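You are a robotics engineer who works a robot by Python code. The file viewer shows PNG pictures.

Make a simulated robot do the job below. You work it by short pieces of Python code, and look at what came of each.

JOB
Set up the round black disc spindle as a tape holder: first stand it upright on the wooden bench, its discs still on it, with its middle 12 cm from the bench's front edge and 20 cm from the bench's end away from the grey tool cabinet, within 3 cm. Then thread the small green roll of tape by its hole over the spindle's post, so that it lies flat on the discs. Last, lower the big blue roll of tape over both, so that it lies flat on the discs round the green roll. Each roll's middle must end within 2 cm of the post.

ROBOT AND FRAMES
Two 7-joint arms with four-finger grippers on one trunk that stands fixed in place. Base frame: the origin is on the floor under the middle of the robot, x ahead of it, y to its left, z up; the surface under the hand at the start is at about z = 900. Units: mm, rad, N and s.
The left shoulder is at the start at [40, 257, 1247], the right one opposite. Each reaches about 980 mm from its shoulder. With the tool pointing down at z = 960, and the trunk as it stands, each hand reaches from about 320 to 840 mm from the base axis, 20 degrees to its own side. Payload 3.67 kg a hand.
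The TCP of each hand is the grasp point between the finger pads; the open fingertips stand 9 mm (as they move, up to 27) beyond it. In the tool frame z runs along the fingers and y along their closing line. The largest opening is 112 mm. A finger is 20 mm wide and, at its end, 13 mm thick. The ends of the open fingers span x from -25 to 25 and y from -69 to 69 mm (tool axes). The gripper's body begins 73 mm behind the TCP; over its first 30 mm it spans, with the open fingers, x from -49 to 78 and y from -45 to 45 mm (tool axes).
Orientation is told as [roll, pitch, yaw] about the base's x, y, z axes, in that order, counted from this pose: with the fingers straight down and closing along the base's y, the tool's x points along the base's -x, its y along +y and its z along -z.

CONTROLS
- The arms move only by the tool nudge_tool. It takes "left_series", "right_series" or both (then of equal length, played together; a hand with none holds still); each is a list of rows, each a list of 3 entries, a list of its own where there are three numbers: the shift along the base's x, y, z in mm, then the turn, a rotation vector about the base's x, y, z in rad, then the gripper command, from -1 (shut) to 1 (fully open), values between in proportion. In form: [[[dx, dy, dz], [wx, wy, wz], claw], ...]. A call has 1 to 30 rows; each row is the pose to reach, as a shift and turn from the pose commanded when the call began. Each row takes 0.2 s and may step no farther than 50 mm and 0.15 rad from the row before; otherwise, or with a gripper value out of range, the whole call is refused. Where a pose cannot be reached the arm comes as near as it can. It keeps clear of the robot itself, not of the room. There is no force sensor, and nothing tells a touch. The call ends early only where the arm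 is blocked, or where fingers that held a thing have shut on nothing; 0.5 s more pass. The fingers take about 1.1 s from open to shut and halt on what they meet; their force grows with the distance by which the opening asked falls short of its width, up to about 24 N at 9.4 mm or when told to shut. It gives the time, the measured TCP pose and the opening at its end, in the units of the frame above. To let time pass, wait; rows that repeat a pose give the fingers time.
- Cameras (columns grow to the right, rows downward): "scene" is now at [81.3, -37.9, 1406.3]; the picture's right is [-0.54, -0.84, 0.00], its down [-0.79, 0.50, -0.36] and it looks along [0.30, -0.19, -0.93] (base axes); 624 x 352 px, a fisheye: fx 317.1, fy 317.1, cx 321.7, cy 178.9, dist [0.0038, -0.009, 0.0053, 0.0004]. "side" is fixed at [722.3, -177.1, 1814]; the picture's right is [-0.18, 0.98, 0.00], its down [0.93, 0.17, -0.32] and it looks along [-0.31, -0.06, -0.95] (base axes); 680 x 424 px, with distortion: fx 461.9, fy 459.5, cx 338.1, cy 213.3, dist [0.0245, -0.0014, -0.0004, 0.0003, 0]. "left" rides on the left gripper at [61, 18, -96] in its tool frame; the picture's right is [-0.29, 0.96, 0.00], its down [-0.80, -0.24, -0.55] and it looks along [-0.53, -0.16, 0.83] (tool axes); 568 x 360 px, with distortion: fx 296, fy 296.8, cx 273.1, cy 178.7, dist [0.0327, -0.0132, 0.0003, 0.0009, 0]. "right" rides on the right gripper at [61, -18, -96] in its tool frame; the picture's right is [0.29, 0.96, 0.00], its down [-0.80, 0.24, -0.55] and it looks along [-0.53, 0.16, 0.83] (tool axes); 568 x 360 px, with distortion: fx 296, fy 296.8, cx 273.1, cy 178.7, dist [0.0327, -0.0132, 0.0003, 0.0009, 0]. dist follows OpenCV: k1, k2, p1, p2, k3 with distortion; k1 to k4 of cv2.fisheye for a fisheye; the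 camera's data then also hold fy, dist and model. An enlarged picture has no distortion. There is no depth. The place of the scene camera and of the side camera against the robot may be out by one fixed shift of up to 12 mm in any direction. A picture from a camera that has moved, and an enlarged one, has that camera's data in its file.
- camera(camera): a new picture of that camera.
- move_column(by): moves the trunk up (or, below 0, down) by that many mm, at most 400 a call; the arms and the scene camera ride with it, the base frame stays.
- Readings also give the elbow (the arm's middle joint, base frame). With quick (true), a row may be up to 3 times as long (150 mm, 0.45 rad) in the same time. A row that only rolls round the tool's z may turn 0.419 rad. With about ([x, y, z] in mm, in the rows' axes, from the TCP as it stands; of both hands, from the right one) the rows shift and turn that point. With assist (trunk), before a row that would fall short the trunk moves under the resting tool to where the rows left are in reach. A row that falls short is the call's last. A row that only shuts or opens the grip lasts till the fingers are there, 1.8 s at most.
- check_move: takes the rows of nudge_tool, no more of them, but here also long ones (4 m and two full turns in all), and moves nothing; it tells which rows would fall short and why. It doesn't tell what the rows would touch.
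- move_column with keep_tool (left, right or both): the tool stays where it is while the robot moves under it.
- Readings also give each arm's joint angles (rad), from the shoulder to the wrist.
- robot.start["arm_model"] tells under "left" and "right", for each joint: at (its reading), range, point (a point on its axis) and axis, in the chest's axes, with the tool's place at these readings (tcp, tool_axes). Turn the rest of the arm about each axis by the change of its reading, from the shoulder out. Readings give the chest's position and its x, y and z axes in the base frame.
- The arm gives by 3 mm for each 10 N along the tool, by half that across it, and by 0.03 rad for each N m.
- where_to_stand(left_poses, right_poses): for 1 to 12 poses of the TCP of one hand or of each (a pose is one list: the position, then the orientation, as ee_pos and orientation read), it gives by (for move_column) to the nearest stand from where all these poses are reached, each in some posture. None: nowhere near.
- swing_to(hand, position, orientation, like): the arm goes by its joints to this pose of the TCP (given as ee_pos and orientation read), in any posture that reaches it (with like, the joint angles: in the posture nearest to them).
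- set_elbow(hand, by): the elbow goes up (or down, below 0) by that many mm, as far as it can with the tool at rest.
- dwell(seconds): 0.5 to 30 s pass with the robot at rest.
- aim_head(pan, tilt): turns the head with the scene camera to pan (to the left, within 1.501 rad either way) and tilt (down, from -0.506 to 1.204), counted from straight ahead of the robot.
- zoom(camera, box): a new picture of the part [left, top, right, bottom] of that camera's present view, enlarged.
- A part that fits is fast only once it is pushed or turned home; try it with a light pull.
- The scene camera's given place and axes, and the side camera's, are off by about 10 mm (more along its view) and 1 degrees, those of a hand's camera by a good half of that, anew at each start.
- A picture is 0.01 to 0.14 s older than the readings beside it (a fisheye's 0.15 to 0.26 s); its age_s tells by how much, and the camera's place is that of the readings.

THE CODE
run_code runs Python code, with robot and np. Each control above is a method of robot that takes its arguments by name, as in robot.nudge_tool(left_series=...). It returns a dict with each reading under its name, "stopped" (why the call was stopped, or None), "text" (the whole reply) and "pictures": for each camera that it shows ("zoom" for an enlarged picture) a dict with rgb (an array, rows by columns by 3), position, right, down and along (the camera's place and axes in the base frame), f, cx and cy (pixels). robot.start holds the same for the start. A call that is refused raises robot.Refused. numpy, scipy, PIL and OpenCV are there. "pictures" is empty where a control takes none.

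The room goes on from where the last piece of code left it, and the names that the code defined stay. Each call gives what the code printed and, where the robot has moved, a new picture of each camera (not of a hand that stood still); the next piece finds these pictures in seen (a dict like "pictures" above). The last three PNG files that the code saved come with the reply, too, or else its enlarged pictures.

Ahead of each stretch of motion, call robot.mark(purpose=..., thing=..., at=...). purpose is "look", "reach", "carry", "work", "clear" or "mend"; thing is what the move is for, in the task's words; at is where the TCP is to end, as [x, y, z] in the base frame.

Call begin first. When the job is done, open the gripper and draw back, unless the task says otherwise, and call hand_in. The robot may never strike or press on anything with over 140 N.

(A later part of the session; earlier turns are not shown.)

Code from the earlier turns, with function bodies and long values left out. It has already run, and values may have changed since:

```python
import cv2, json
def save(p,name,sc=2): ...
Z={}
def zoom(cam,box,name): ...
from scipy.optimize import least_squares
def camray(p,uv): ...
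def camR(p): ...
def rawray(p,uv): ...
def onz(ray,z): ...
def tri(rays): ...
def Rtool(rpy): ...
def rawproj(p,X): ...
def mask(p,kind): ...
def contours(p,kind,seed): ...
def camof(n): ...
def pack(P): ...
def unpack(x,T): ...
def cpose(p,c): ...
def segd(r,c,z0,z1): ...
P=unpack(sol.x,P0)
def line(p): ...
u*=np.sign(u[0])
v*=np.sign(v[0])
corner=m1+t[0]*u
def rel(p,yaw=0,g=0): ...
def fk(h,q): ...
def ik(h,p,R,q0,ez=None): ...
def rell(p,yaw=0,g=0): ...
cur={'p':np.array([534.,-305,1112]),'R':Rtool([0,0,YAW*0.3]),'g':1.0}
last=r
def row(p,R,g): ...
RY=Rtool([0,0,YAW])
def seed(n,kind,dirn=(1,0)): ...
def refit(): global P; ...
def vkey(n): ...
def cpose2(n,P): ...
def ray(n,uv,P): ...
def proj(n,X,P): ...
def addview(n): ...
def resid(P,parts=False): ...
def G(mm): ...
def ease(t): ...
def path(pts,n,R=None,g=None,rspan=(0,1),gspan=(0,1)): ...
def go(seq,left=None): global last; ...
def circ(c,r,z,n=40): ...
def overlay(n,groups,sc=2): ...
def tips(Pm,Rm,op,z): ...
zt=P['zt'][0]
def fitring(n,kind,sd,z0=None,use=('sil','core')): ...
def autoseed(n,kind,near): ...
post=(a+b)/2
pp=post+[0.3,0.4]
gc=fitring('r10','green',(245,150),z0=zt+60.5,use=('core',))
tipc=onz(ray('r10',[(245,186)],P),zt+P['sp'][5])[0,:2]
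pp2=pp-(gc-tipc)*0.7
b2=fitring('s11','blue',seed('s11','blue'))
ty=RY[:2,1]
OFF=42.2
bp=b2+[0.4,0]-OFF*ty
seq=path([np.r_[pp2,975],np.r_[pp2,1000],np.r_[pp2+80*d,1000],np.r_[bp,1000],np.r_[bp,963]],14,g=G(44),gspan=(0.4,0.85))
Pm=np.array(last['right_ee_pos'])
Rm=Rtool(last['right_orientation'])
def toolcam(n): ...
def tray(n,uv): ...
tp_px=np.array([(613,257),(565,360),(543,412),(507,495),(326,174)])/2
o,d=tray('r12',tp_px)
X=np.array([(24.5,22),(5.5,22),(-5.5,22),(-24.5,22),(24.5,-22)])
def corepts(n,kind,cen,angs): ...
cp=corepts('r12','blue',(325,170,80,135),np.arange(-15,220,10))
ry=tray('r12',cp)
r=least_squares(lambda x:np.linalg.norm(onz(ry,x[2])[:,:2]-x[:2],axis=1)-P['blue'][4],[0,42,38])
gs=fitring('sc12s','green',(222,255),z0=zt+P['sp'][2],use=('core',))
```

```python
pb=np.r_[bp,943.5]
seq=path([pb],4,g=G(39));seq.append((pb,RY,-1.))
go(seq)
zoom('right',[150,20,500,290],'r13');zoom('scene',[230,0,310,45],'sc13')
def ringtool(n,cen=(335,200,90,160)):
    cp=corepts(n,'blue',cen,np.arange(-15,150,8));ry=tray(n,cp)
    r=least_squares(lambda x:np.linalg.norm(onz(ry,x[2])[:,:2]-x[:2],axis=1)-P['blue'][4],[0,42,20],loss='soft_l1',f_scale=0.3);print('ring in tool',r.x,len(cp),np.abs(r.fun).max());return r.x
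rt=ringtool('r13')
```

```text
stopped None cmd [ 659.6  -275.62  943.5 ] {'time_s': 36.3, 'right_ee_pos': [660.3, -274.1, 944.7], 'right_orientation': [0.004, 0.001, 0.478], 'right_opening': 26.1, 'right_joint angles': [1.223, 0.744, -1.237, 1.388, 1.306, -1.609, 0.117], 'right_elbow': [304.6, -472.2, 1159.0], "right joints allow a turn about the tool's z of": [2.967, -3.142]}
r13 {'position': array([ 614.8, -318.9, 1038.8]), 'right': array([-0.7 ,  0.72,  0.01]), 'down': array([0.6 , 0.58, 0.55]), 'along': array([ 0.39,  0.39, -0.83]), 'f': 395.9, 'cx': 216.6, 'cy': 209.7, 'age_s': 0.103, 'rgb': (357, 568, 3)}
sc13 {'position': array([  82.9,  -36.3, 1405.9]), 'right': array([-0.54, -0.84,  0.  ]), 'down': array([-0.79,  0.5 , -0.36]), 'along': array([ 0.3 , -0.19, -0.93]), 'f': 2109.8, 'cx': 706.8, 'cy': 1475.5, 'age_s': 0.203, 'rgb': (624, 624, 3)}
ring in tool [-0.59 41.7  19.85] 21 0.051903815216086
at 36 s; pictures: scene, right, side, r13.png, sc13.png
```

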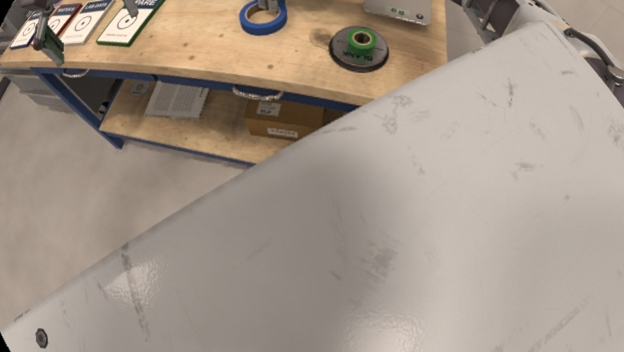

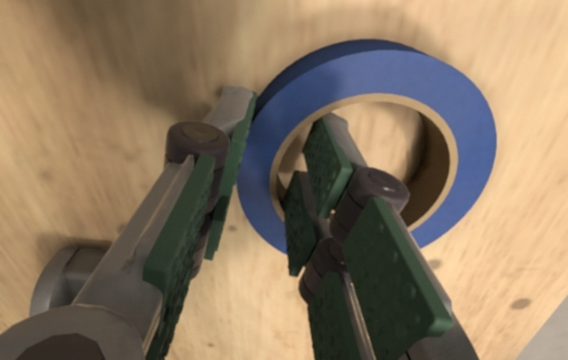

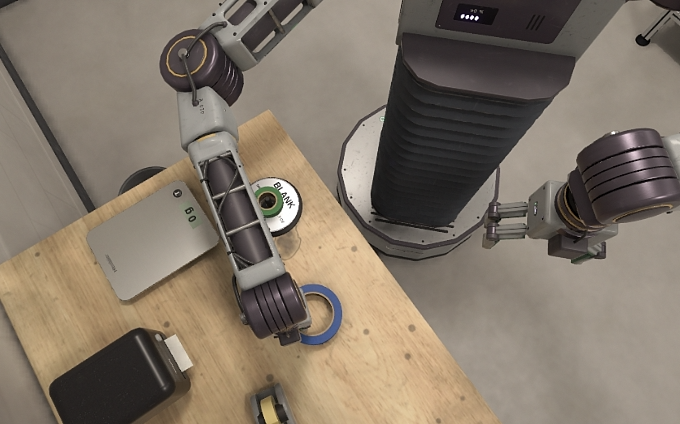

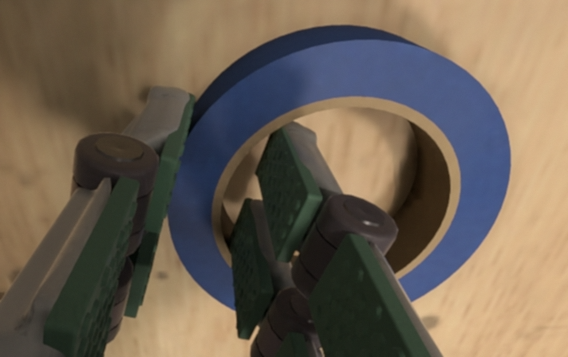

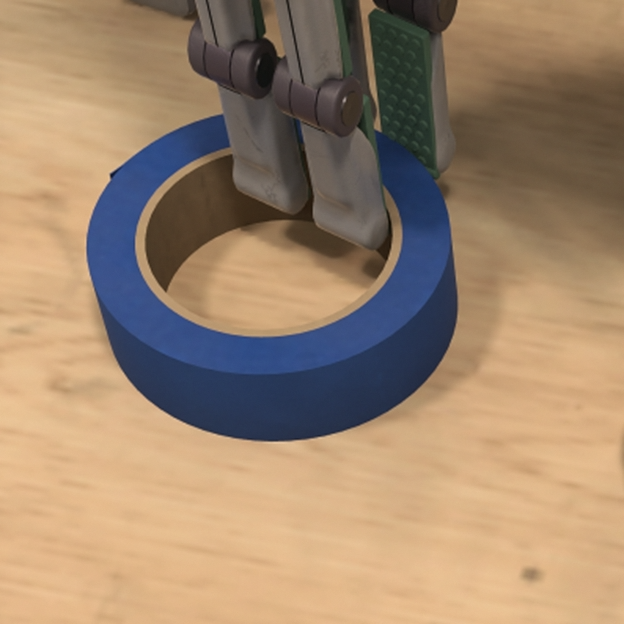

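```python
bc=(gs+post)/2
pe=bc-RY[:2,:2]@rt[:2]
robot.mark(purpose='carry',thing='big blue roll of tape',at=[float(pe[0]),float(pe[1]),962.])
go(path([pb+[0,0,15]],3))
zoom('right',[150,20,500,290],'r14');zoom('scene',[230,0,310,45],'sc14')
rt2=ringtool('r14')
d=(pe-bp)/np.linalg.norm(pe-bp)
seqb=path([np.r_[bp,1014],np.r_[(bp+pe)/2,1016],np.r_[pe,1016],np.r_[pe,1002]],16)
print(robot.check_move(right_series=[row(*a) for a in seqb]+[row(np.r_[pe,961],RY,-1),row(np.r_[pe,1080],RY,-1)])['text'])
```

```text
stopped None cmd [ 659.6  -275.62  958.5 ] {'time_s': 37.2, 'right_ee_pos': [659.7, -274.6, 959.0], 'right_orientation': [0.004, 0.001, 0.478], 'right_opening': 26.1, 'right_joint angles': [1.237, 0.745, -1.227, 1.391, 1.312, -1.634, 0.117], 'right_elbow': [304.7, -473.6, 1163.3], "right joints allow a turn about the tool's z of": [2.967, -3.142]}
r14 {'position': array([ 615.7, -318.6, 1054.2]), 'right': array([-0.7 ,  0.72,  0.  ]), 'down': array([0.6 , 0.58, 0.55]), 'along': array([ 0.4 ,  0.39, -0.83]), 'f': 395.9, 'cx': 216.6, 'cy': 209.7, 'age_s': 0.087, 'rgb': (357, 568, 3)}
sc14 {'position': array([  82.9,  -36.3, 1405.9]), 'right': array([-0.54, -0.84,  0.  ]), 'down': array([-0.79,  0.5 , -0.36]), 'along': array([ 0.3 , -0.19, -0.93]), 'f': 2109.8, 'cx': 706.8, 'cy': 1475.5, 'age_s': 0.22, 'rgb': (624, 624, 3)}
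ring in tool [-0.55 41.68 19.85] 21 0.060874048585908724
every row is in reach
at 37 s; pictures: scene, right, side, r14.png, sc14.png
```

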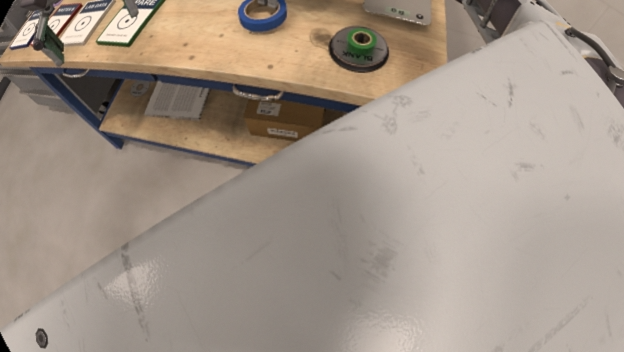

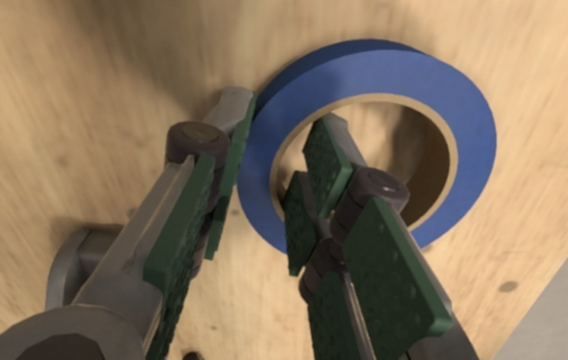

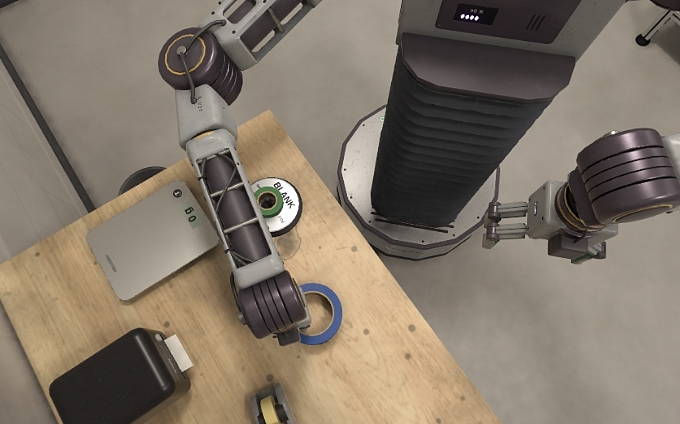

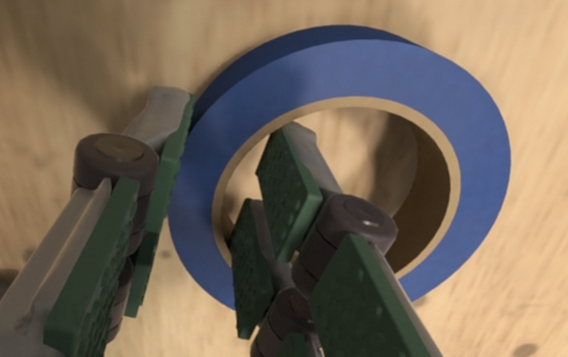

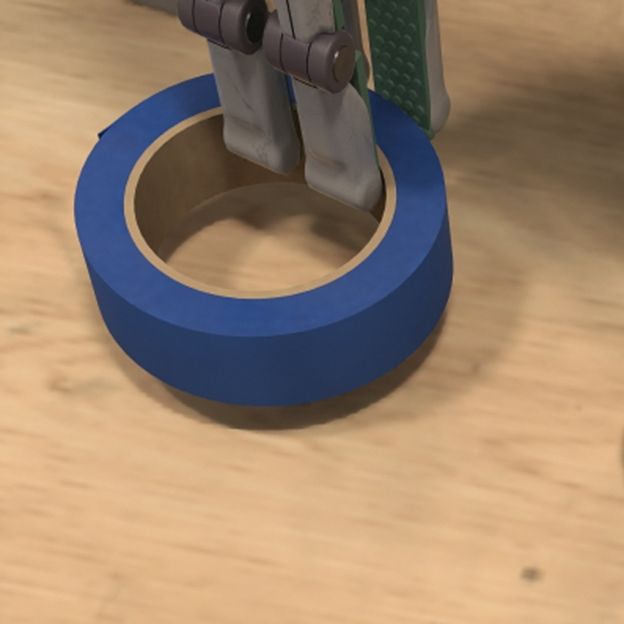

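```python
go(path([np.r_[bp,1014],np.r_[(bp+pe)/2,1016],np.r_[pe,1016],np.r_[pe,989]],16))
zoom('right',[150,20,500,290],'r15');zoom('scene',[320,5,400,80],'sc15');zoom('side',[225,160,310,245],'s15')
rt3=ringtool('r15')
zb=zt+989-943.5
for n in('r15','sc15','s15'): overlay(n,[circ(bc,P['blue'][4],zb+P['blue'][2]),circ(gs,P['green'][4],zt+P['sp'][2]+P['green'][2]),circ(post,4,zt+P['sp'][5],10)])
```

```text
stopped None cmd [ 458.46 -406.65  989.  ] {'time_s': 40.9, 'right_ee_pos': [459.7, -407.6, 989.5], 'right_orientation': [0.004, 0.0, 0.478], 'right_opening': 26.1, 'right_joint angles': [1.075, 1.463, -1.136, 2.066, 1.499, -1.541, 0.113], 'right_elbow': [106.0, -605.3, 1223.0], "right joints allow a turn about the tool's z of": [2.793, -2.967]}
r15 {'position': array([ 413.5, -452. , 1083.7]), 'right': array([-0.7 ,  0.72,  0.01]), 'down': array([0.6 , 0.58, 0.56]), 'along': array([ 0.39,  0.39, -0.83]), 'f': 395.9, 'cx': 216.6, 'cy': 209.7, 'age_s': 0.106, 'rgb': (357, 568, 3)}
sc15 {'position': array([  81.4,  -37.3, 1406.1]), 'right': array([-0.54, -0.84,  0.  ]), 'down': array([-0.79,  0.5 , -0.36]), 'along': array([ 0.3 , -0.19, -0.93]), 'f': 2057.0, 'cx': 28.3, 'cy': 1286.4, 'age_s': 0.206, 'rgb': (624, 624, 3)}
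s15 {'position': array([ 722.3, -177.1, 1814. ]), 'right': array([-0.18,  0.98,  0.  ]), 'down': array([ 0.93,  0.17, -0.32]), 'along': array([-0.31, -0.06, -0.95]), 'f': 2289.4, 'cx': 689.3, 'cy': 265.2, 'age_s': 0.102, 'rgb': (423, 680, 3)}
ring in tool [-0.56 41.53 19.6 ] 21 6.82679876465798
at 41 s; pictures: scene, right, side, r15.png, sc15.png, s15.png
```

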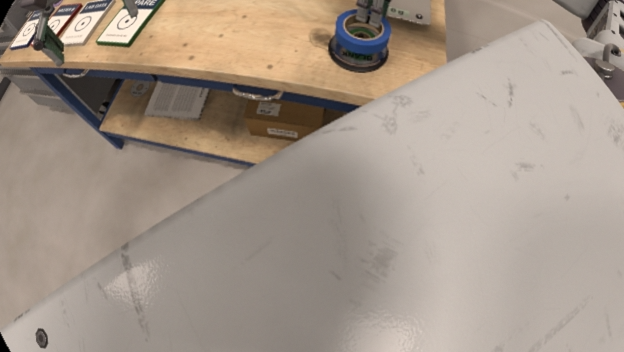

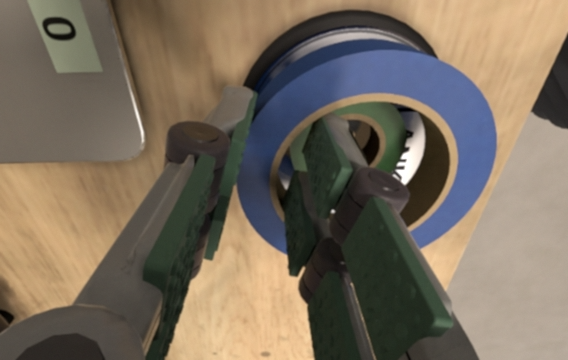

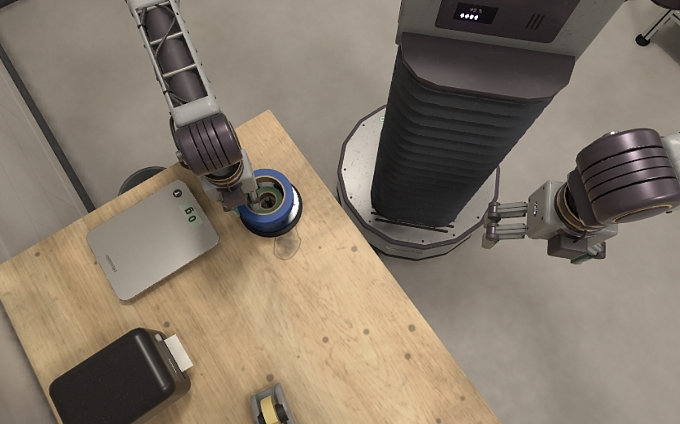

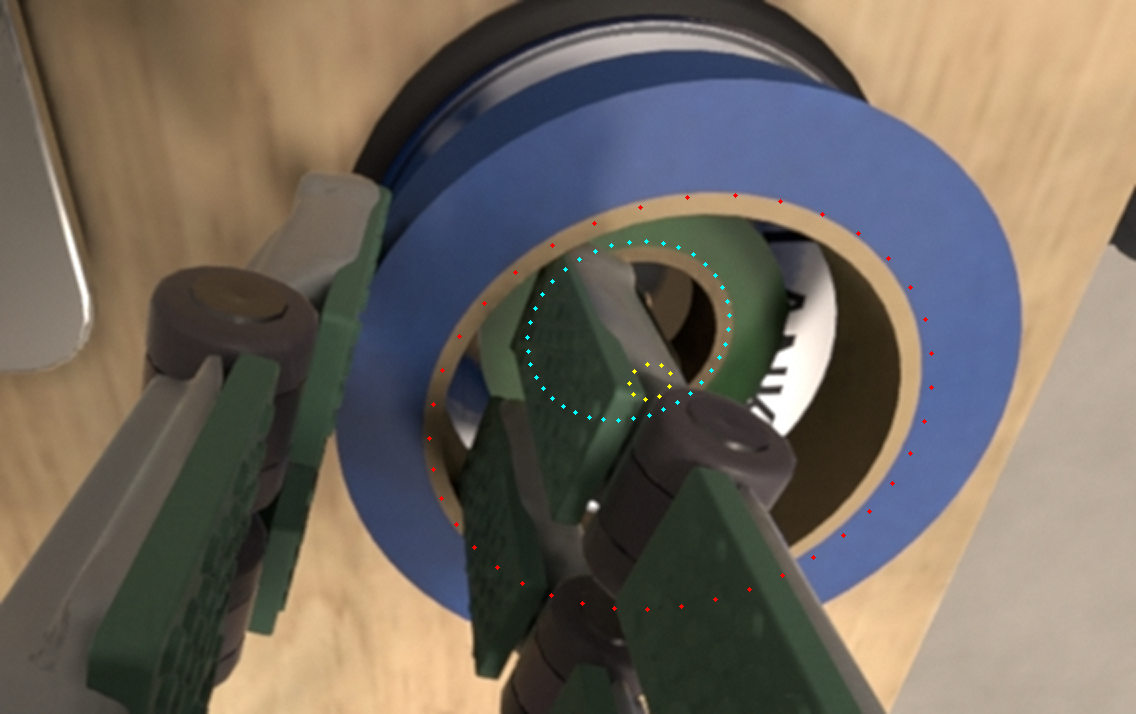

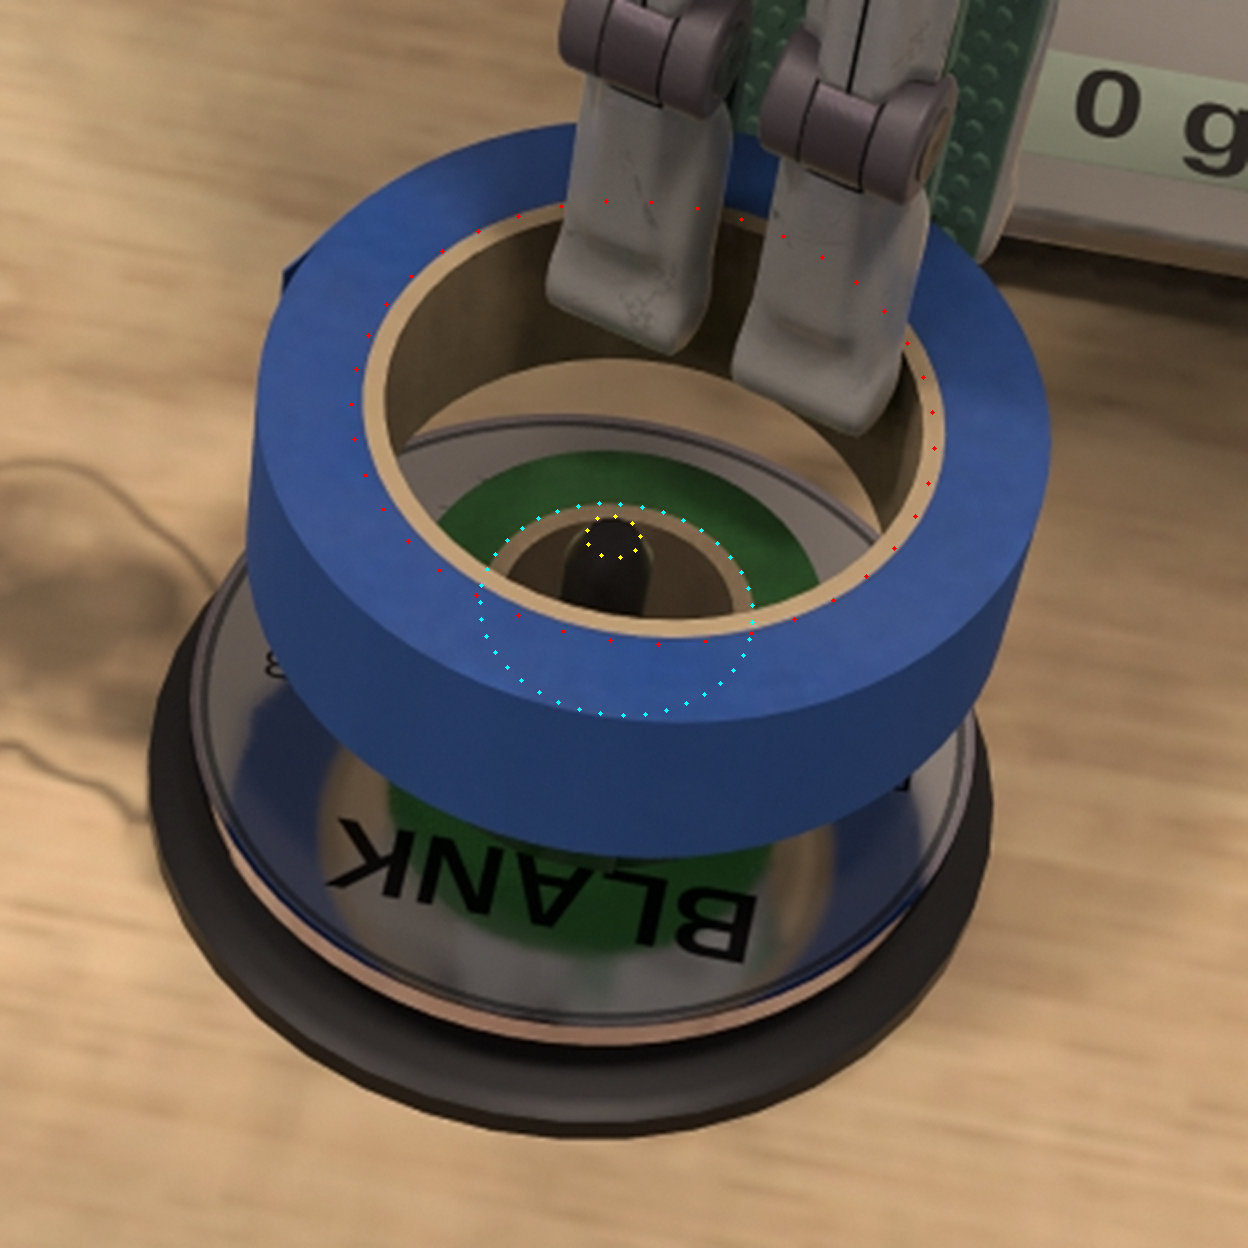

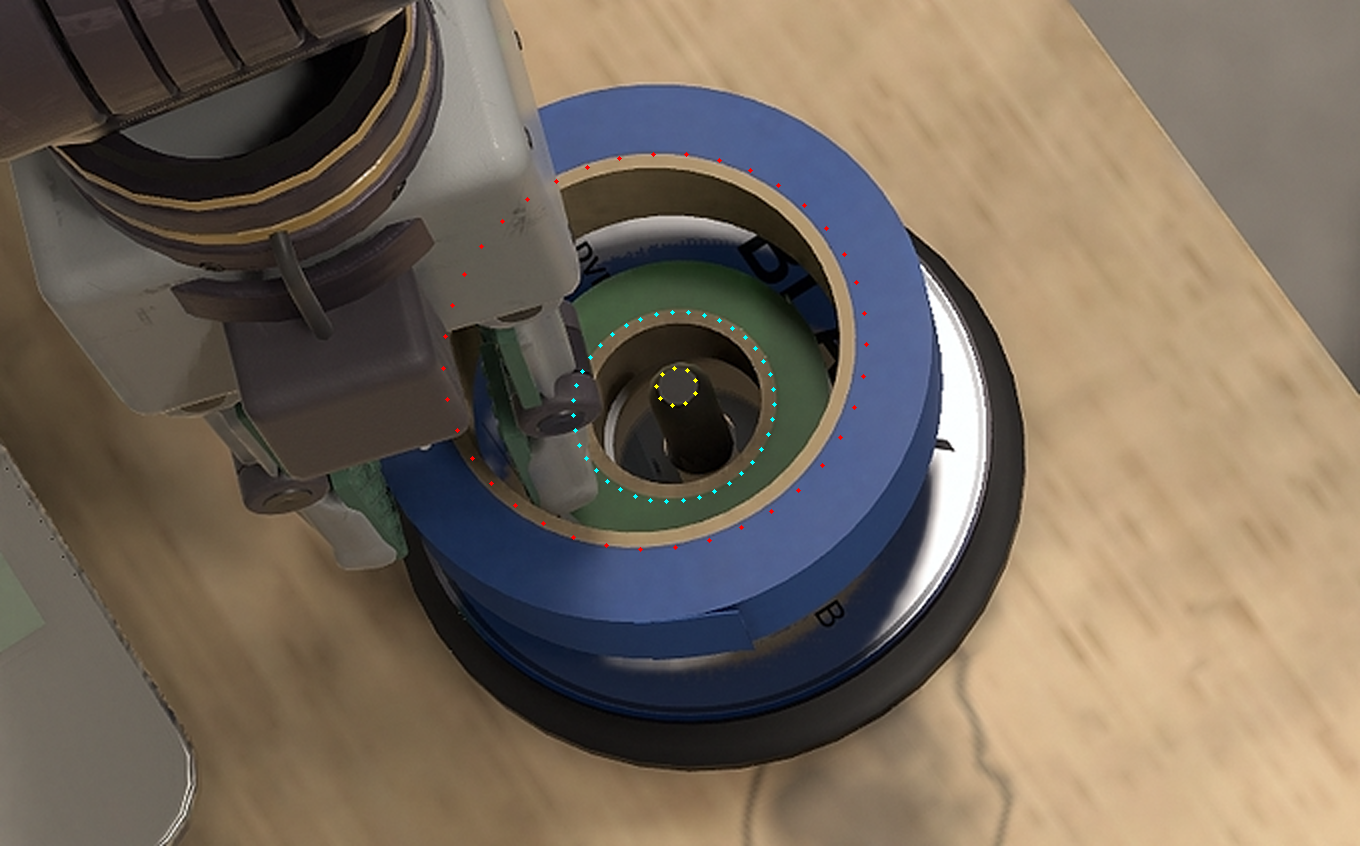

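```python
pe2=pe+[0,2.3]
go(path([np.r_[pe2,980],np.r_[pe2,961.0]],7))
zoom('scene',[320,5,400,80],'sc16');zoom('side',[225,160,310,245],'s16');zoom('right',[150,20,500,290],'r16')
ringtool('r16');
```

```text
stopped None cmd [ 458.46 -404.35  961.  ] {'time_s': 42.5, 'right_ee_pos': [457.1, -405.3, 961.9], 'right_orientation': [0.007, -0.001, 0.478], 'right_opening': 26.1, 'right_joint angles': [1.037, 1.454, -1.159, 2.059, 1.464, -1.491, 0.119], 'right_elbow': [105.6, -601.6, 1218.4], "right joints allow a turn about the tool's z of": [2.793, -2.967]}
sc16 {'position': array([  80.8,  -36.9, 1406.2]), 'right': array([-0.54, -0.84,  0.  ]), 'down': array([-0.79,  0.5 , -0.36]), 'along': array([ 0.3 , -0.19, -0.93]), 'f': 2057.0, 'cx': 28.3, 'cy': 1286.4, 'age_s': 0.23, 'rgb': (624, 624, 3)}
s16 {'position': array([ 722.3, -177.1, 1814. ]), 'right': array([-0.18,  0.98,  0.  ]), 'down': array([ 0.93,  0.17, -0.32]), 'along': array([-0.31, -0.06, -0.95]), 'f': 2289.4, 'cx': 689.3, 'cy': 265.2, 'age_s': 0.093, 'rgb': (423, 680, 3)}
r16 {'position': array([ 412.8, -449.8, 1057.9]), 'right': array([-0.7 ,  0.72,  0.01]), 'down': array([0.6 , 0.58, 0.56]), 'along': array([ 0.4 ,  0.39, -0.83]), 'f': 395.9, 'cx': 216.6, 'cy': 209.7, 'age_s': 0.097, 'rgb': (357, 568, 3)}
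ring in tool [-0.55 41.66 19.8 ] 21 0.05651864636344328
at 43 s; pictures: scene, right, side, sc16.png, s16.png, r16.png
```

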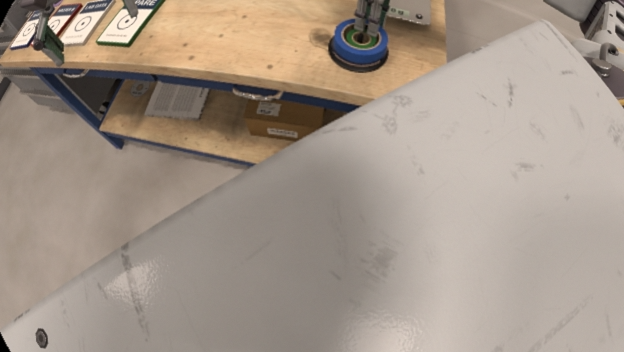

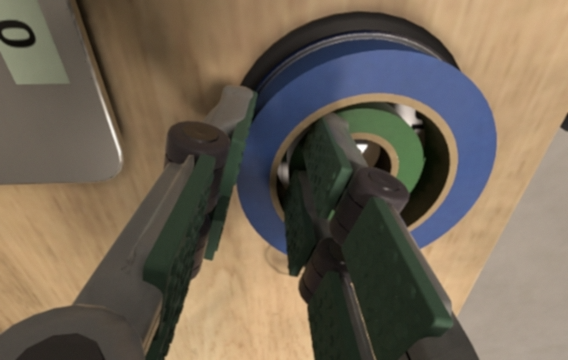

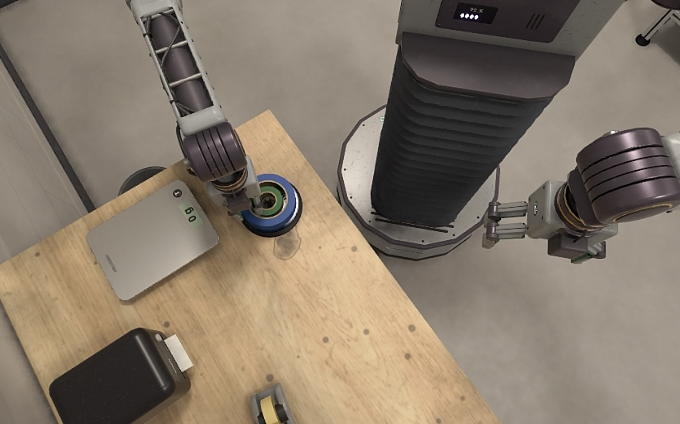

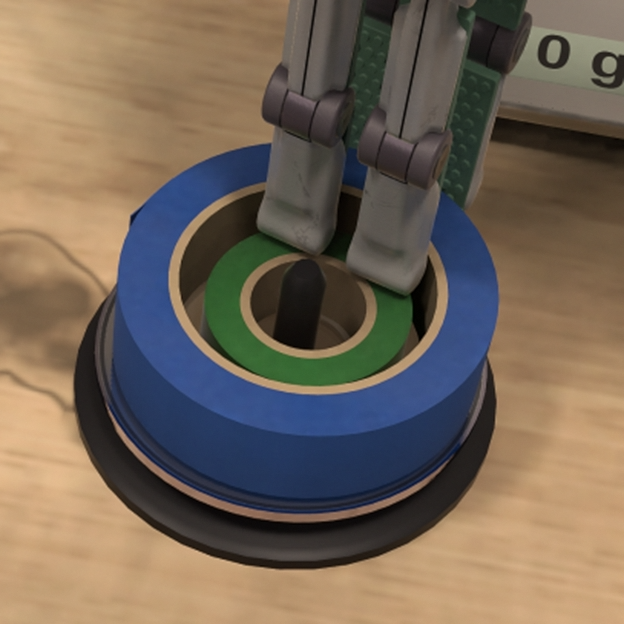

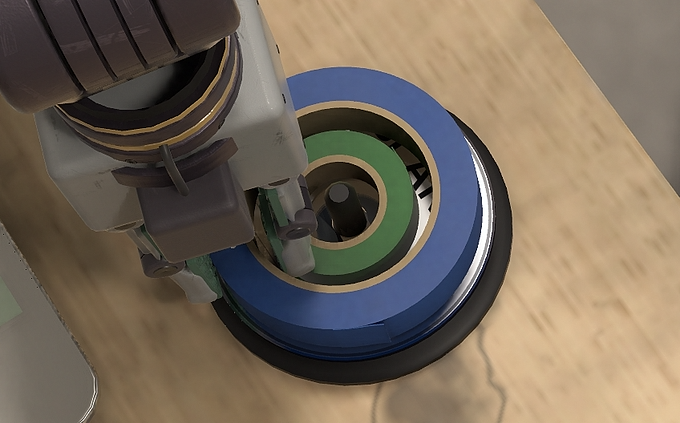

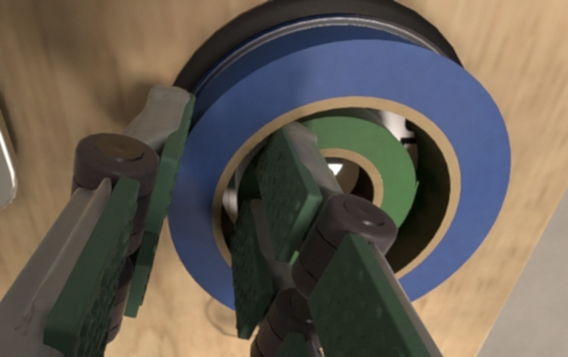

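```python
robot.mark(purpose='clear',thing='big blue roll of tape',at=[float(pe2[0]),float(pe2[1]),1080.])
first=(cur['p'].copy(),RY,G(34));cur['g']=G(34)
go([first]+path([np.r_[pe2,1080]],9,g=1.0,gspan=(0.45,1)))
zoom('scene',[320,10,400,80],'sc17');zoom('side',[225,160,310,245],'s17');zoom('right',[220,0,420,150],'r17')
zd=zt+P['sp'][2]
for n in('sc17','s17','r17'): overlay(n,[circ(post,P['blue'][4],zd+P['blue'][2]),circ(post,P['green'][4],zd+P['green'][2]),circ(post,4,zt+P['sp'][5],10),circ(post,66,zt+1)])
```

```text
stopped None cmd [ 458.46 -404.35 1080.  ] {'time_s': 45.2, 'right_ee_pos': [457.8, -402.5, 1080.6], 'right_orientation': [-0.001, -0.003, 0.478], 'right_opening': 111.9, 'right_joint angles': [1.169, 1.445, -1.0, 2.068, 1.606, -1.74, 0.134], 'right_elbow': [114.8, -603.6, 1235.8], "right joints allow a turn about the tool's z of": [2.793, -3.142]}
sc17 {'position': array([  81.3,  -37.2, 1406.1]), 'right': array([-0.54, -0.84,  0.  ]), 'down': array([-0.79,  0.5 , -0.36]), 'along': array([ 0.3 , -0.19, -0.93]), 'f': 2185.8, 'cx': 12.5, 'cy': 1323.0, 'age_s': 0.215, 'rgb': (624, 624, 3)}
s17 {'position': array([ 722.3, -177.1, 1814. ]), 'right': array([-0.18,  0.98,  0.  ]), 'down': array([ 0.93,  0.17, -0.32]), 'along': array([-0.31, -0.06, -0.95]), 'f': 2289.4, 'cx': 689.3, 'cy': 265.2, 'age_s': 0.078, 'rgb': (423, 680, 3)}
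r17 {'position': array([ 412.5, -448.1, 1176.7]), 'right': array([-0.7 ,  0.72, -0.  ]), 'down': array([0.6 , 0.58, 0.56]), 'along': array([ 0.4 ,  0.39, -0.83]), 'f': 714.5, 'cx': 172.2, 'cy': 425.9, 'age_s': 0.082, 'rgb': (357, 568, 3)}
at 45 s; pictures: scene, right, side, sc17.png, s17.png, r17.png
```

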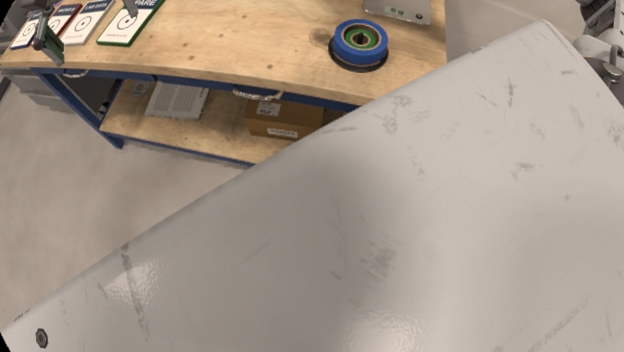

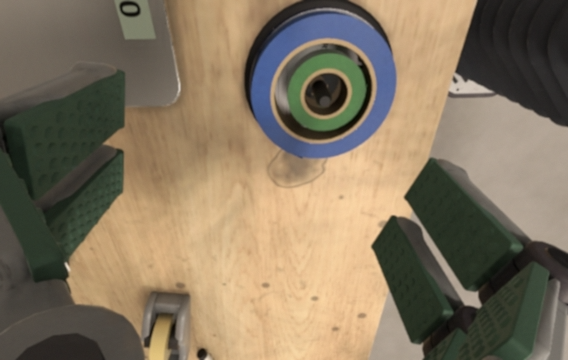

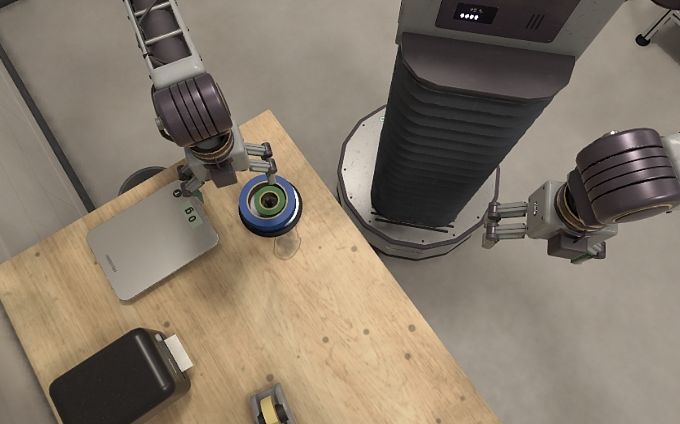

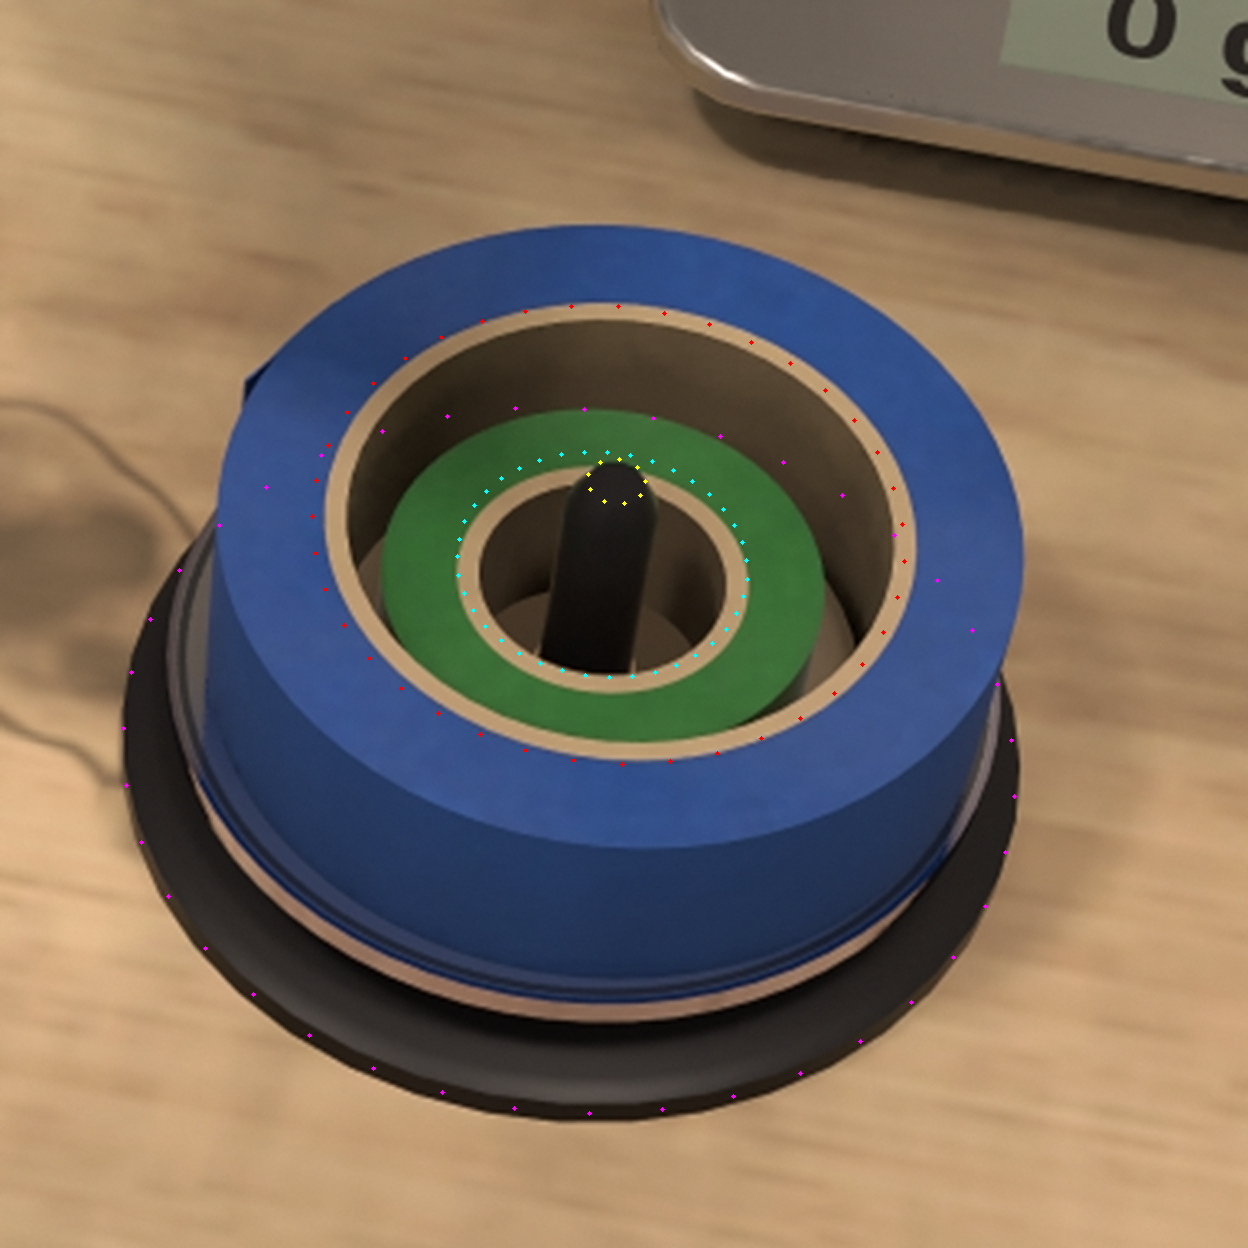

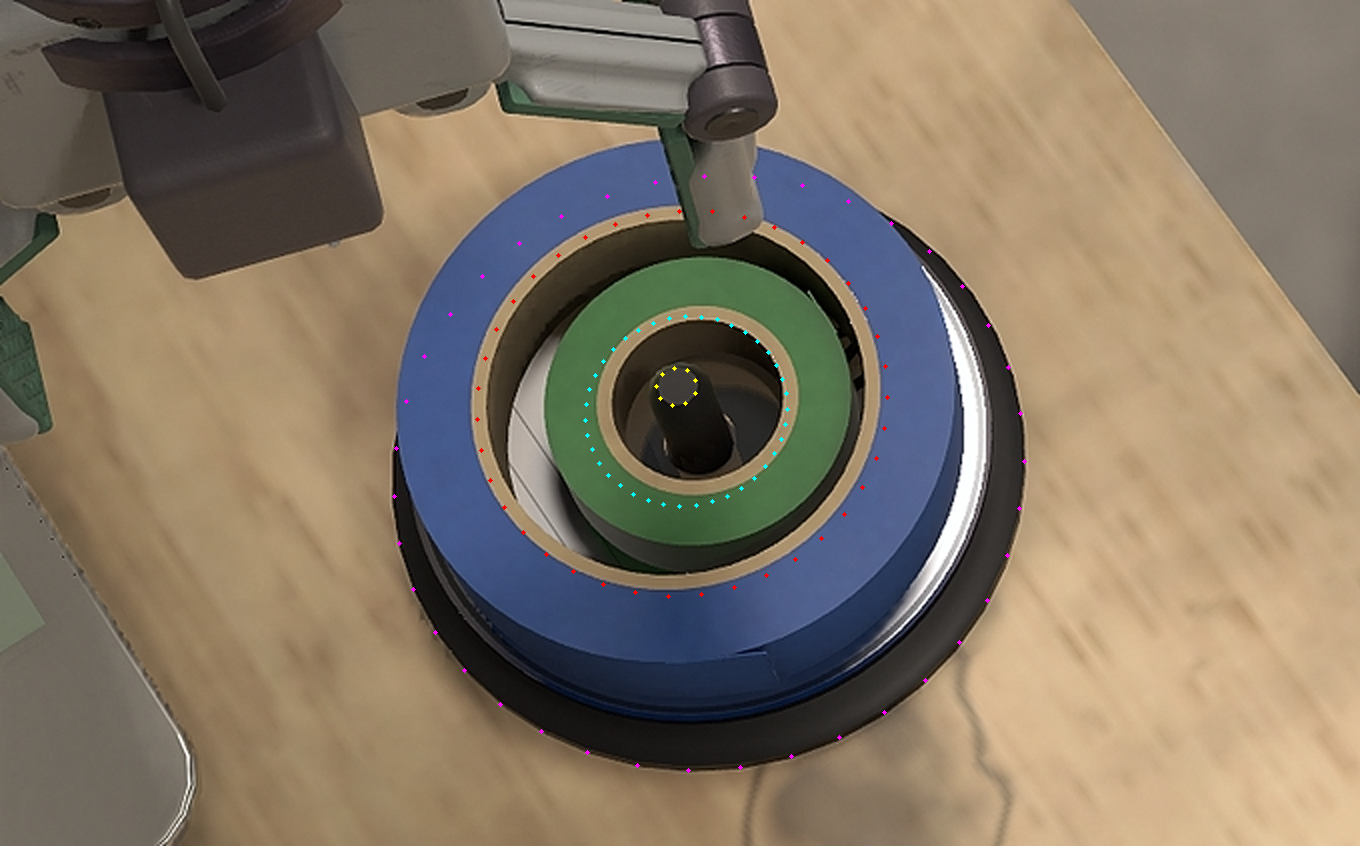

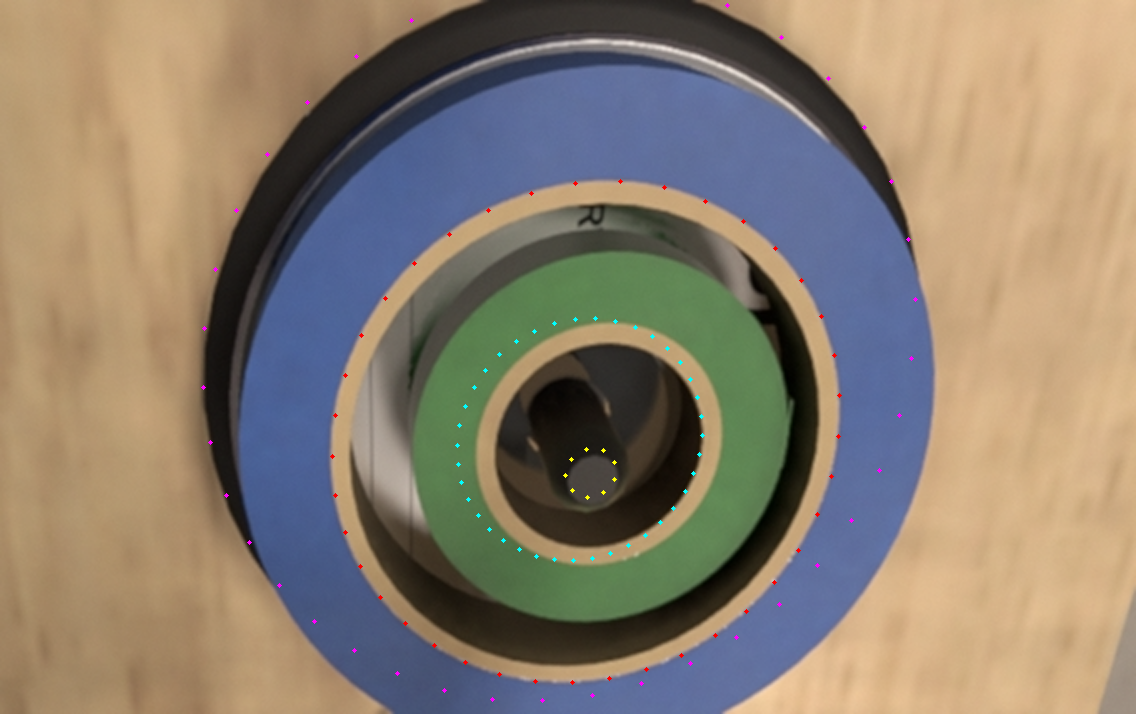

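```python
for kind,sd in(('blue',(135,260)),('green',(208,290))):
    c=fitring('sc17',kind,sd,z0=zd,use=('core',));print(kind,'to post',np.linalg.norm(c-post).round(1))
pf=onz(ray('s17',[(338,192.5)],P),zt+P['sp'][5])[0,:2];print('from end',(pf-corner)@u,'from front',(pf-corner)@v)
zoom('scene',[0,0,160,120],'sc_final');
```

```text
sc17 blue [ 439.53 -369.78] rms 0.08
blue to post 1.8
sc17 green [ 437.68 -366.55] rms 0.18
green to post 2.7
from end 197.87516410772722 from front 120.23389926007151
sc_final {'position': array([  81.3,  -37.2, 1406.1]), 'right': array([-0.54, -0.84,  0.  ]), 'down': array([-0.79,  0.5 , -0.36]), 'along': array([ 0.3 , -0.19, -0.93]), 'f': 321.9, 'cx': 690.3, 'cy': 690.3, 'age_s': 0.215, 'rgb': (624, 624, 3)}
at 45 s; pictures: sc_final.png
```

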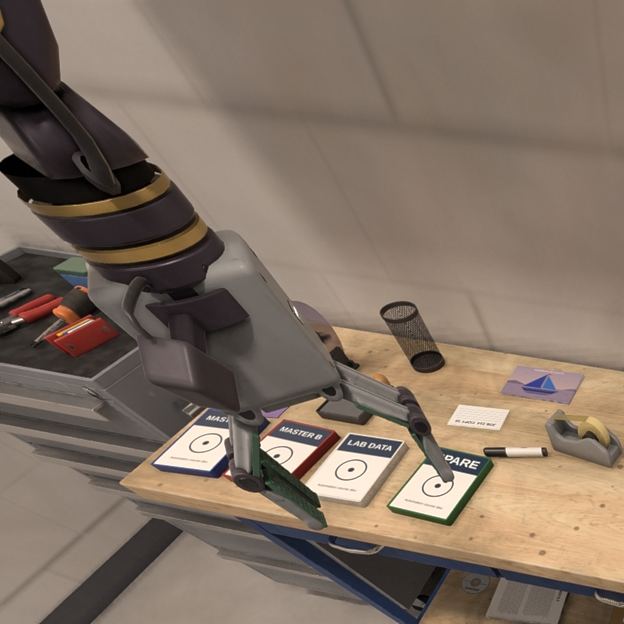

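Request:
hand_in()

```text
Handed in.
```

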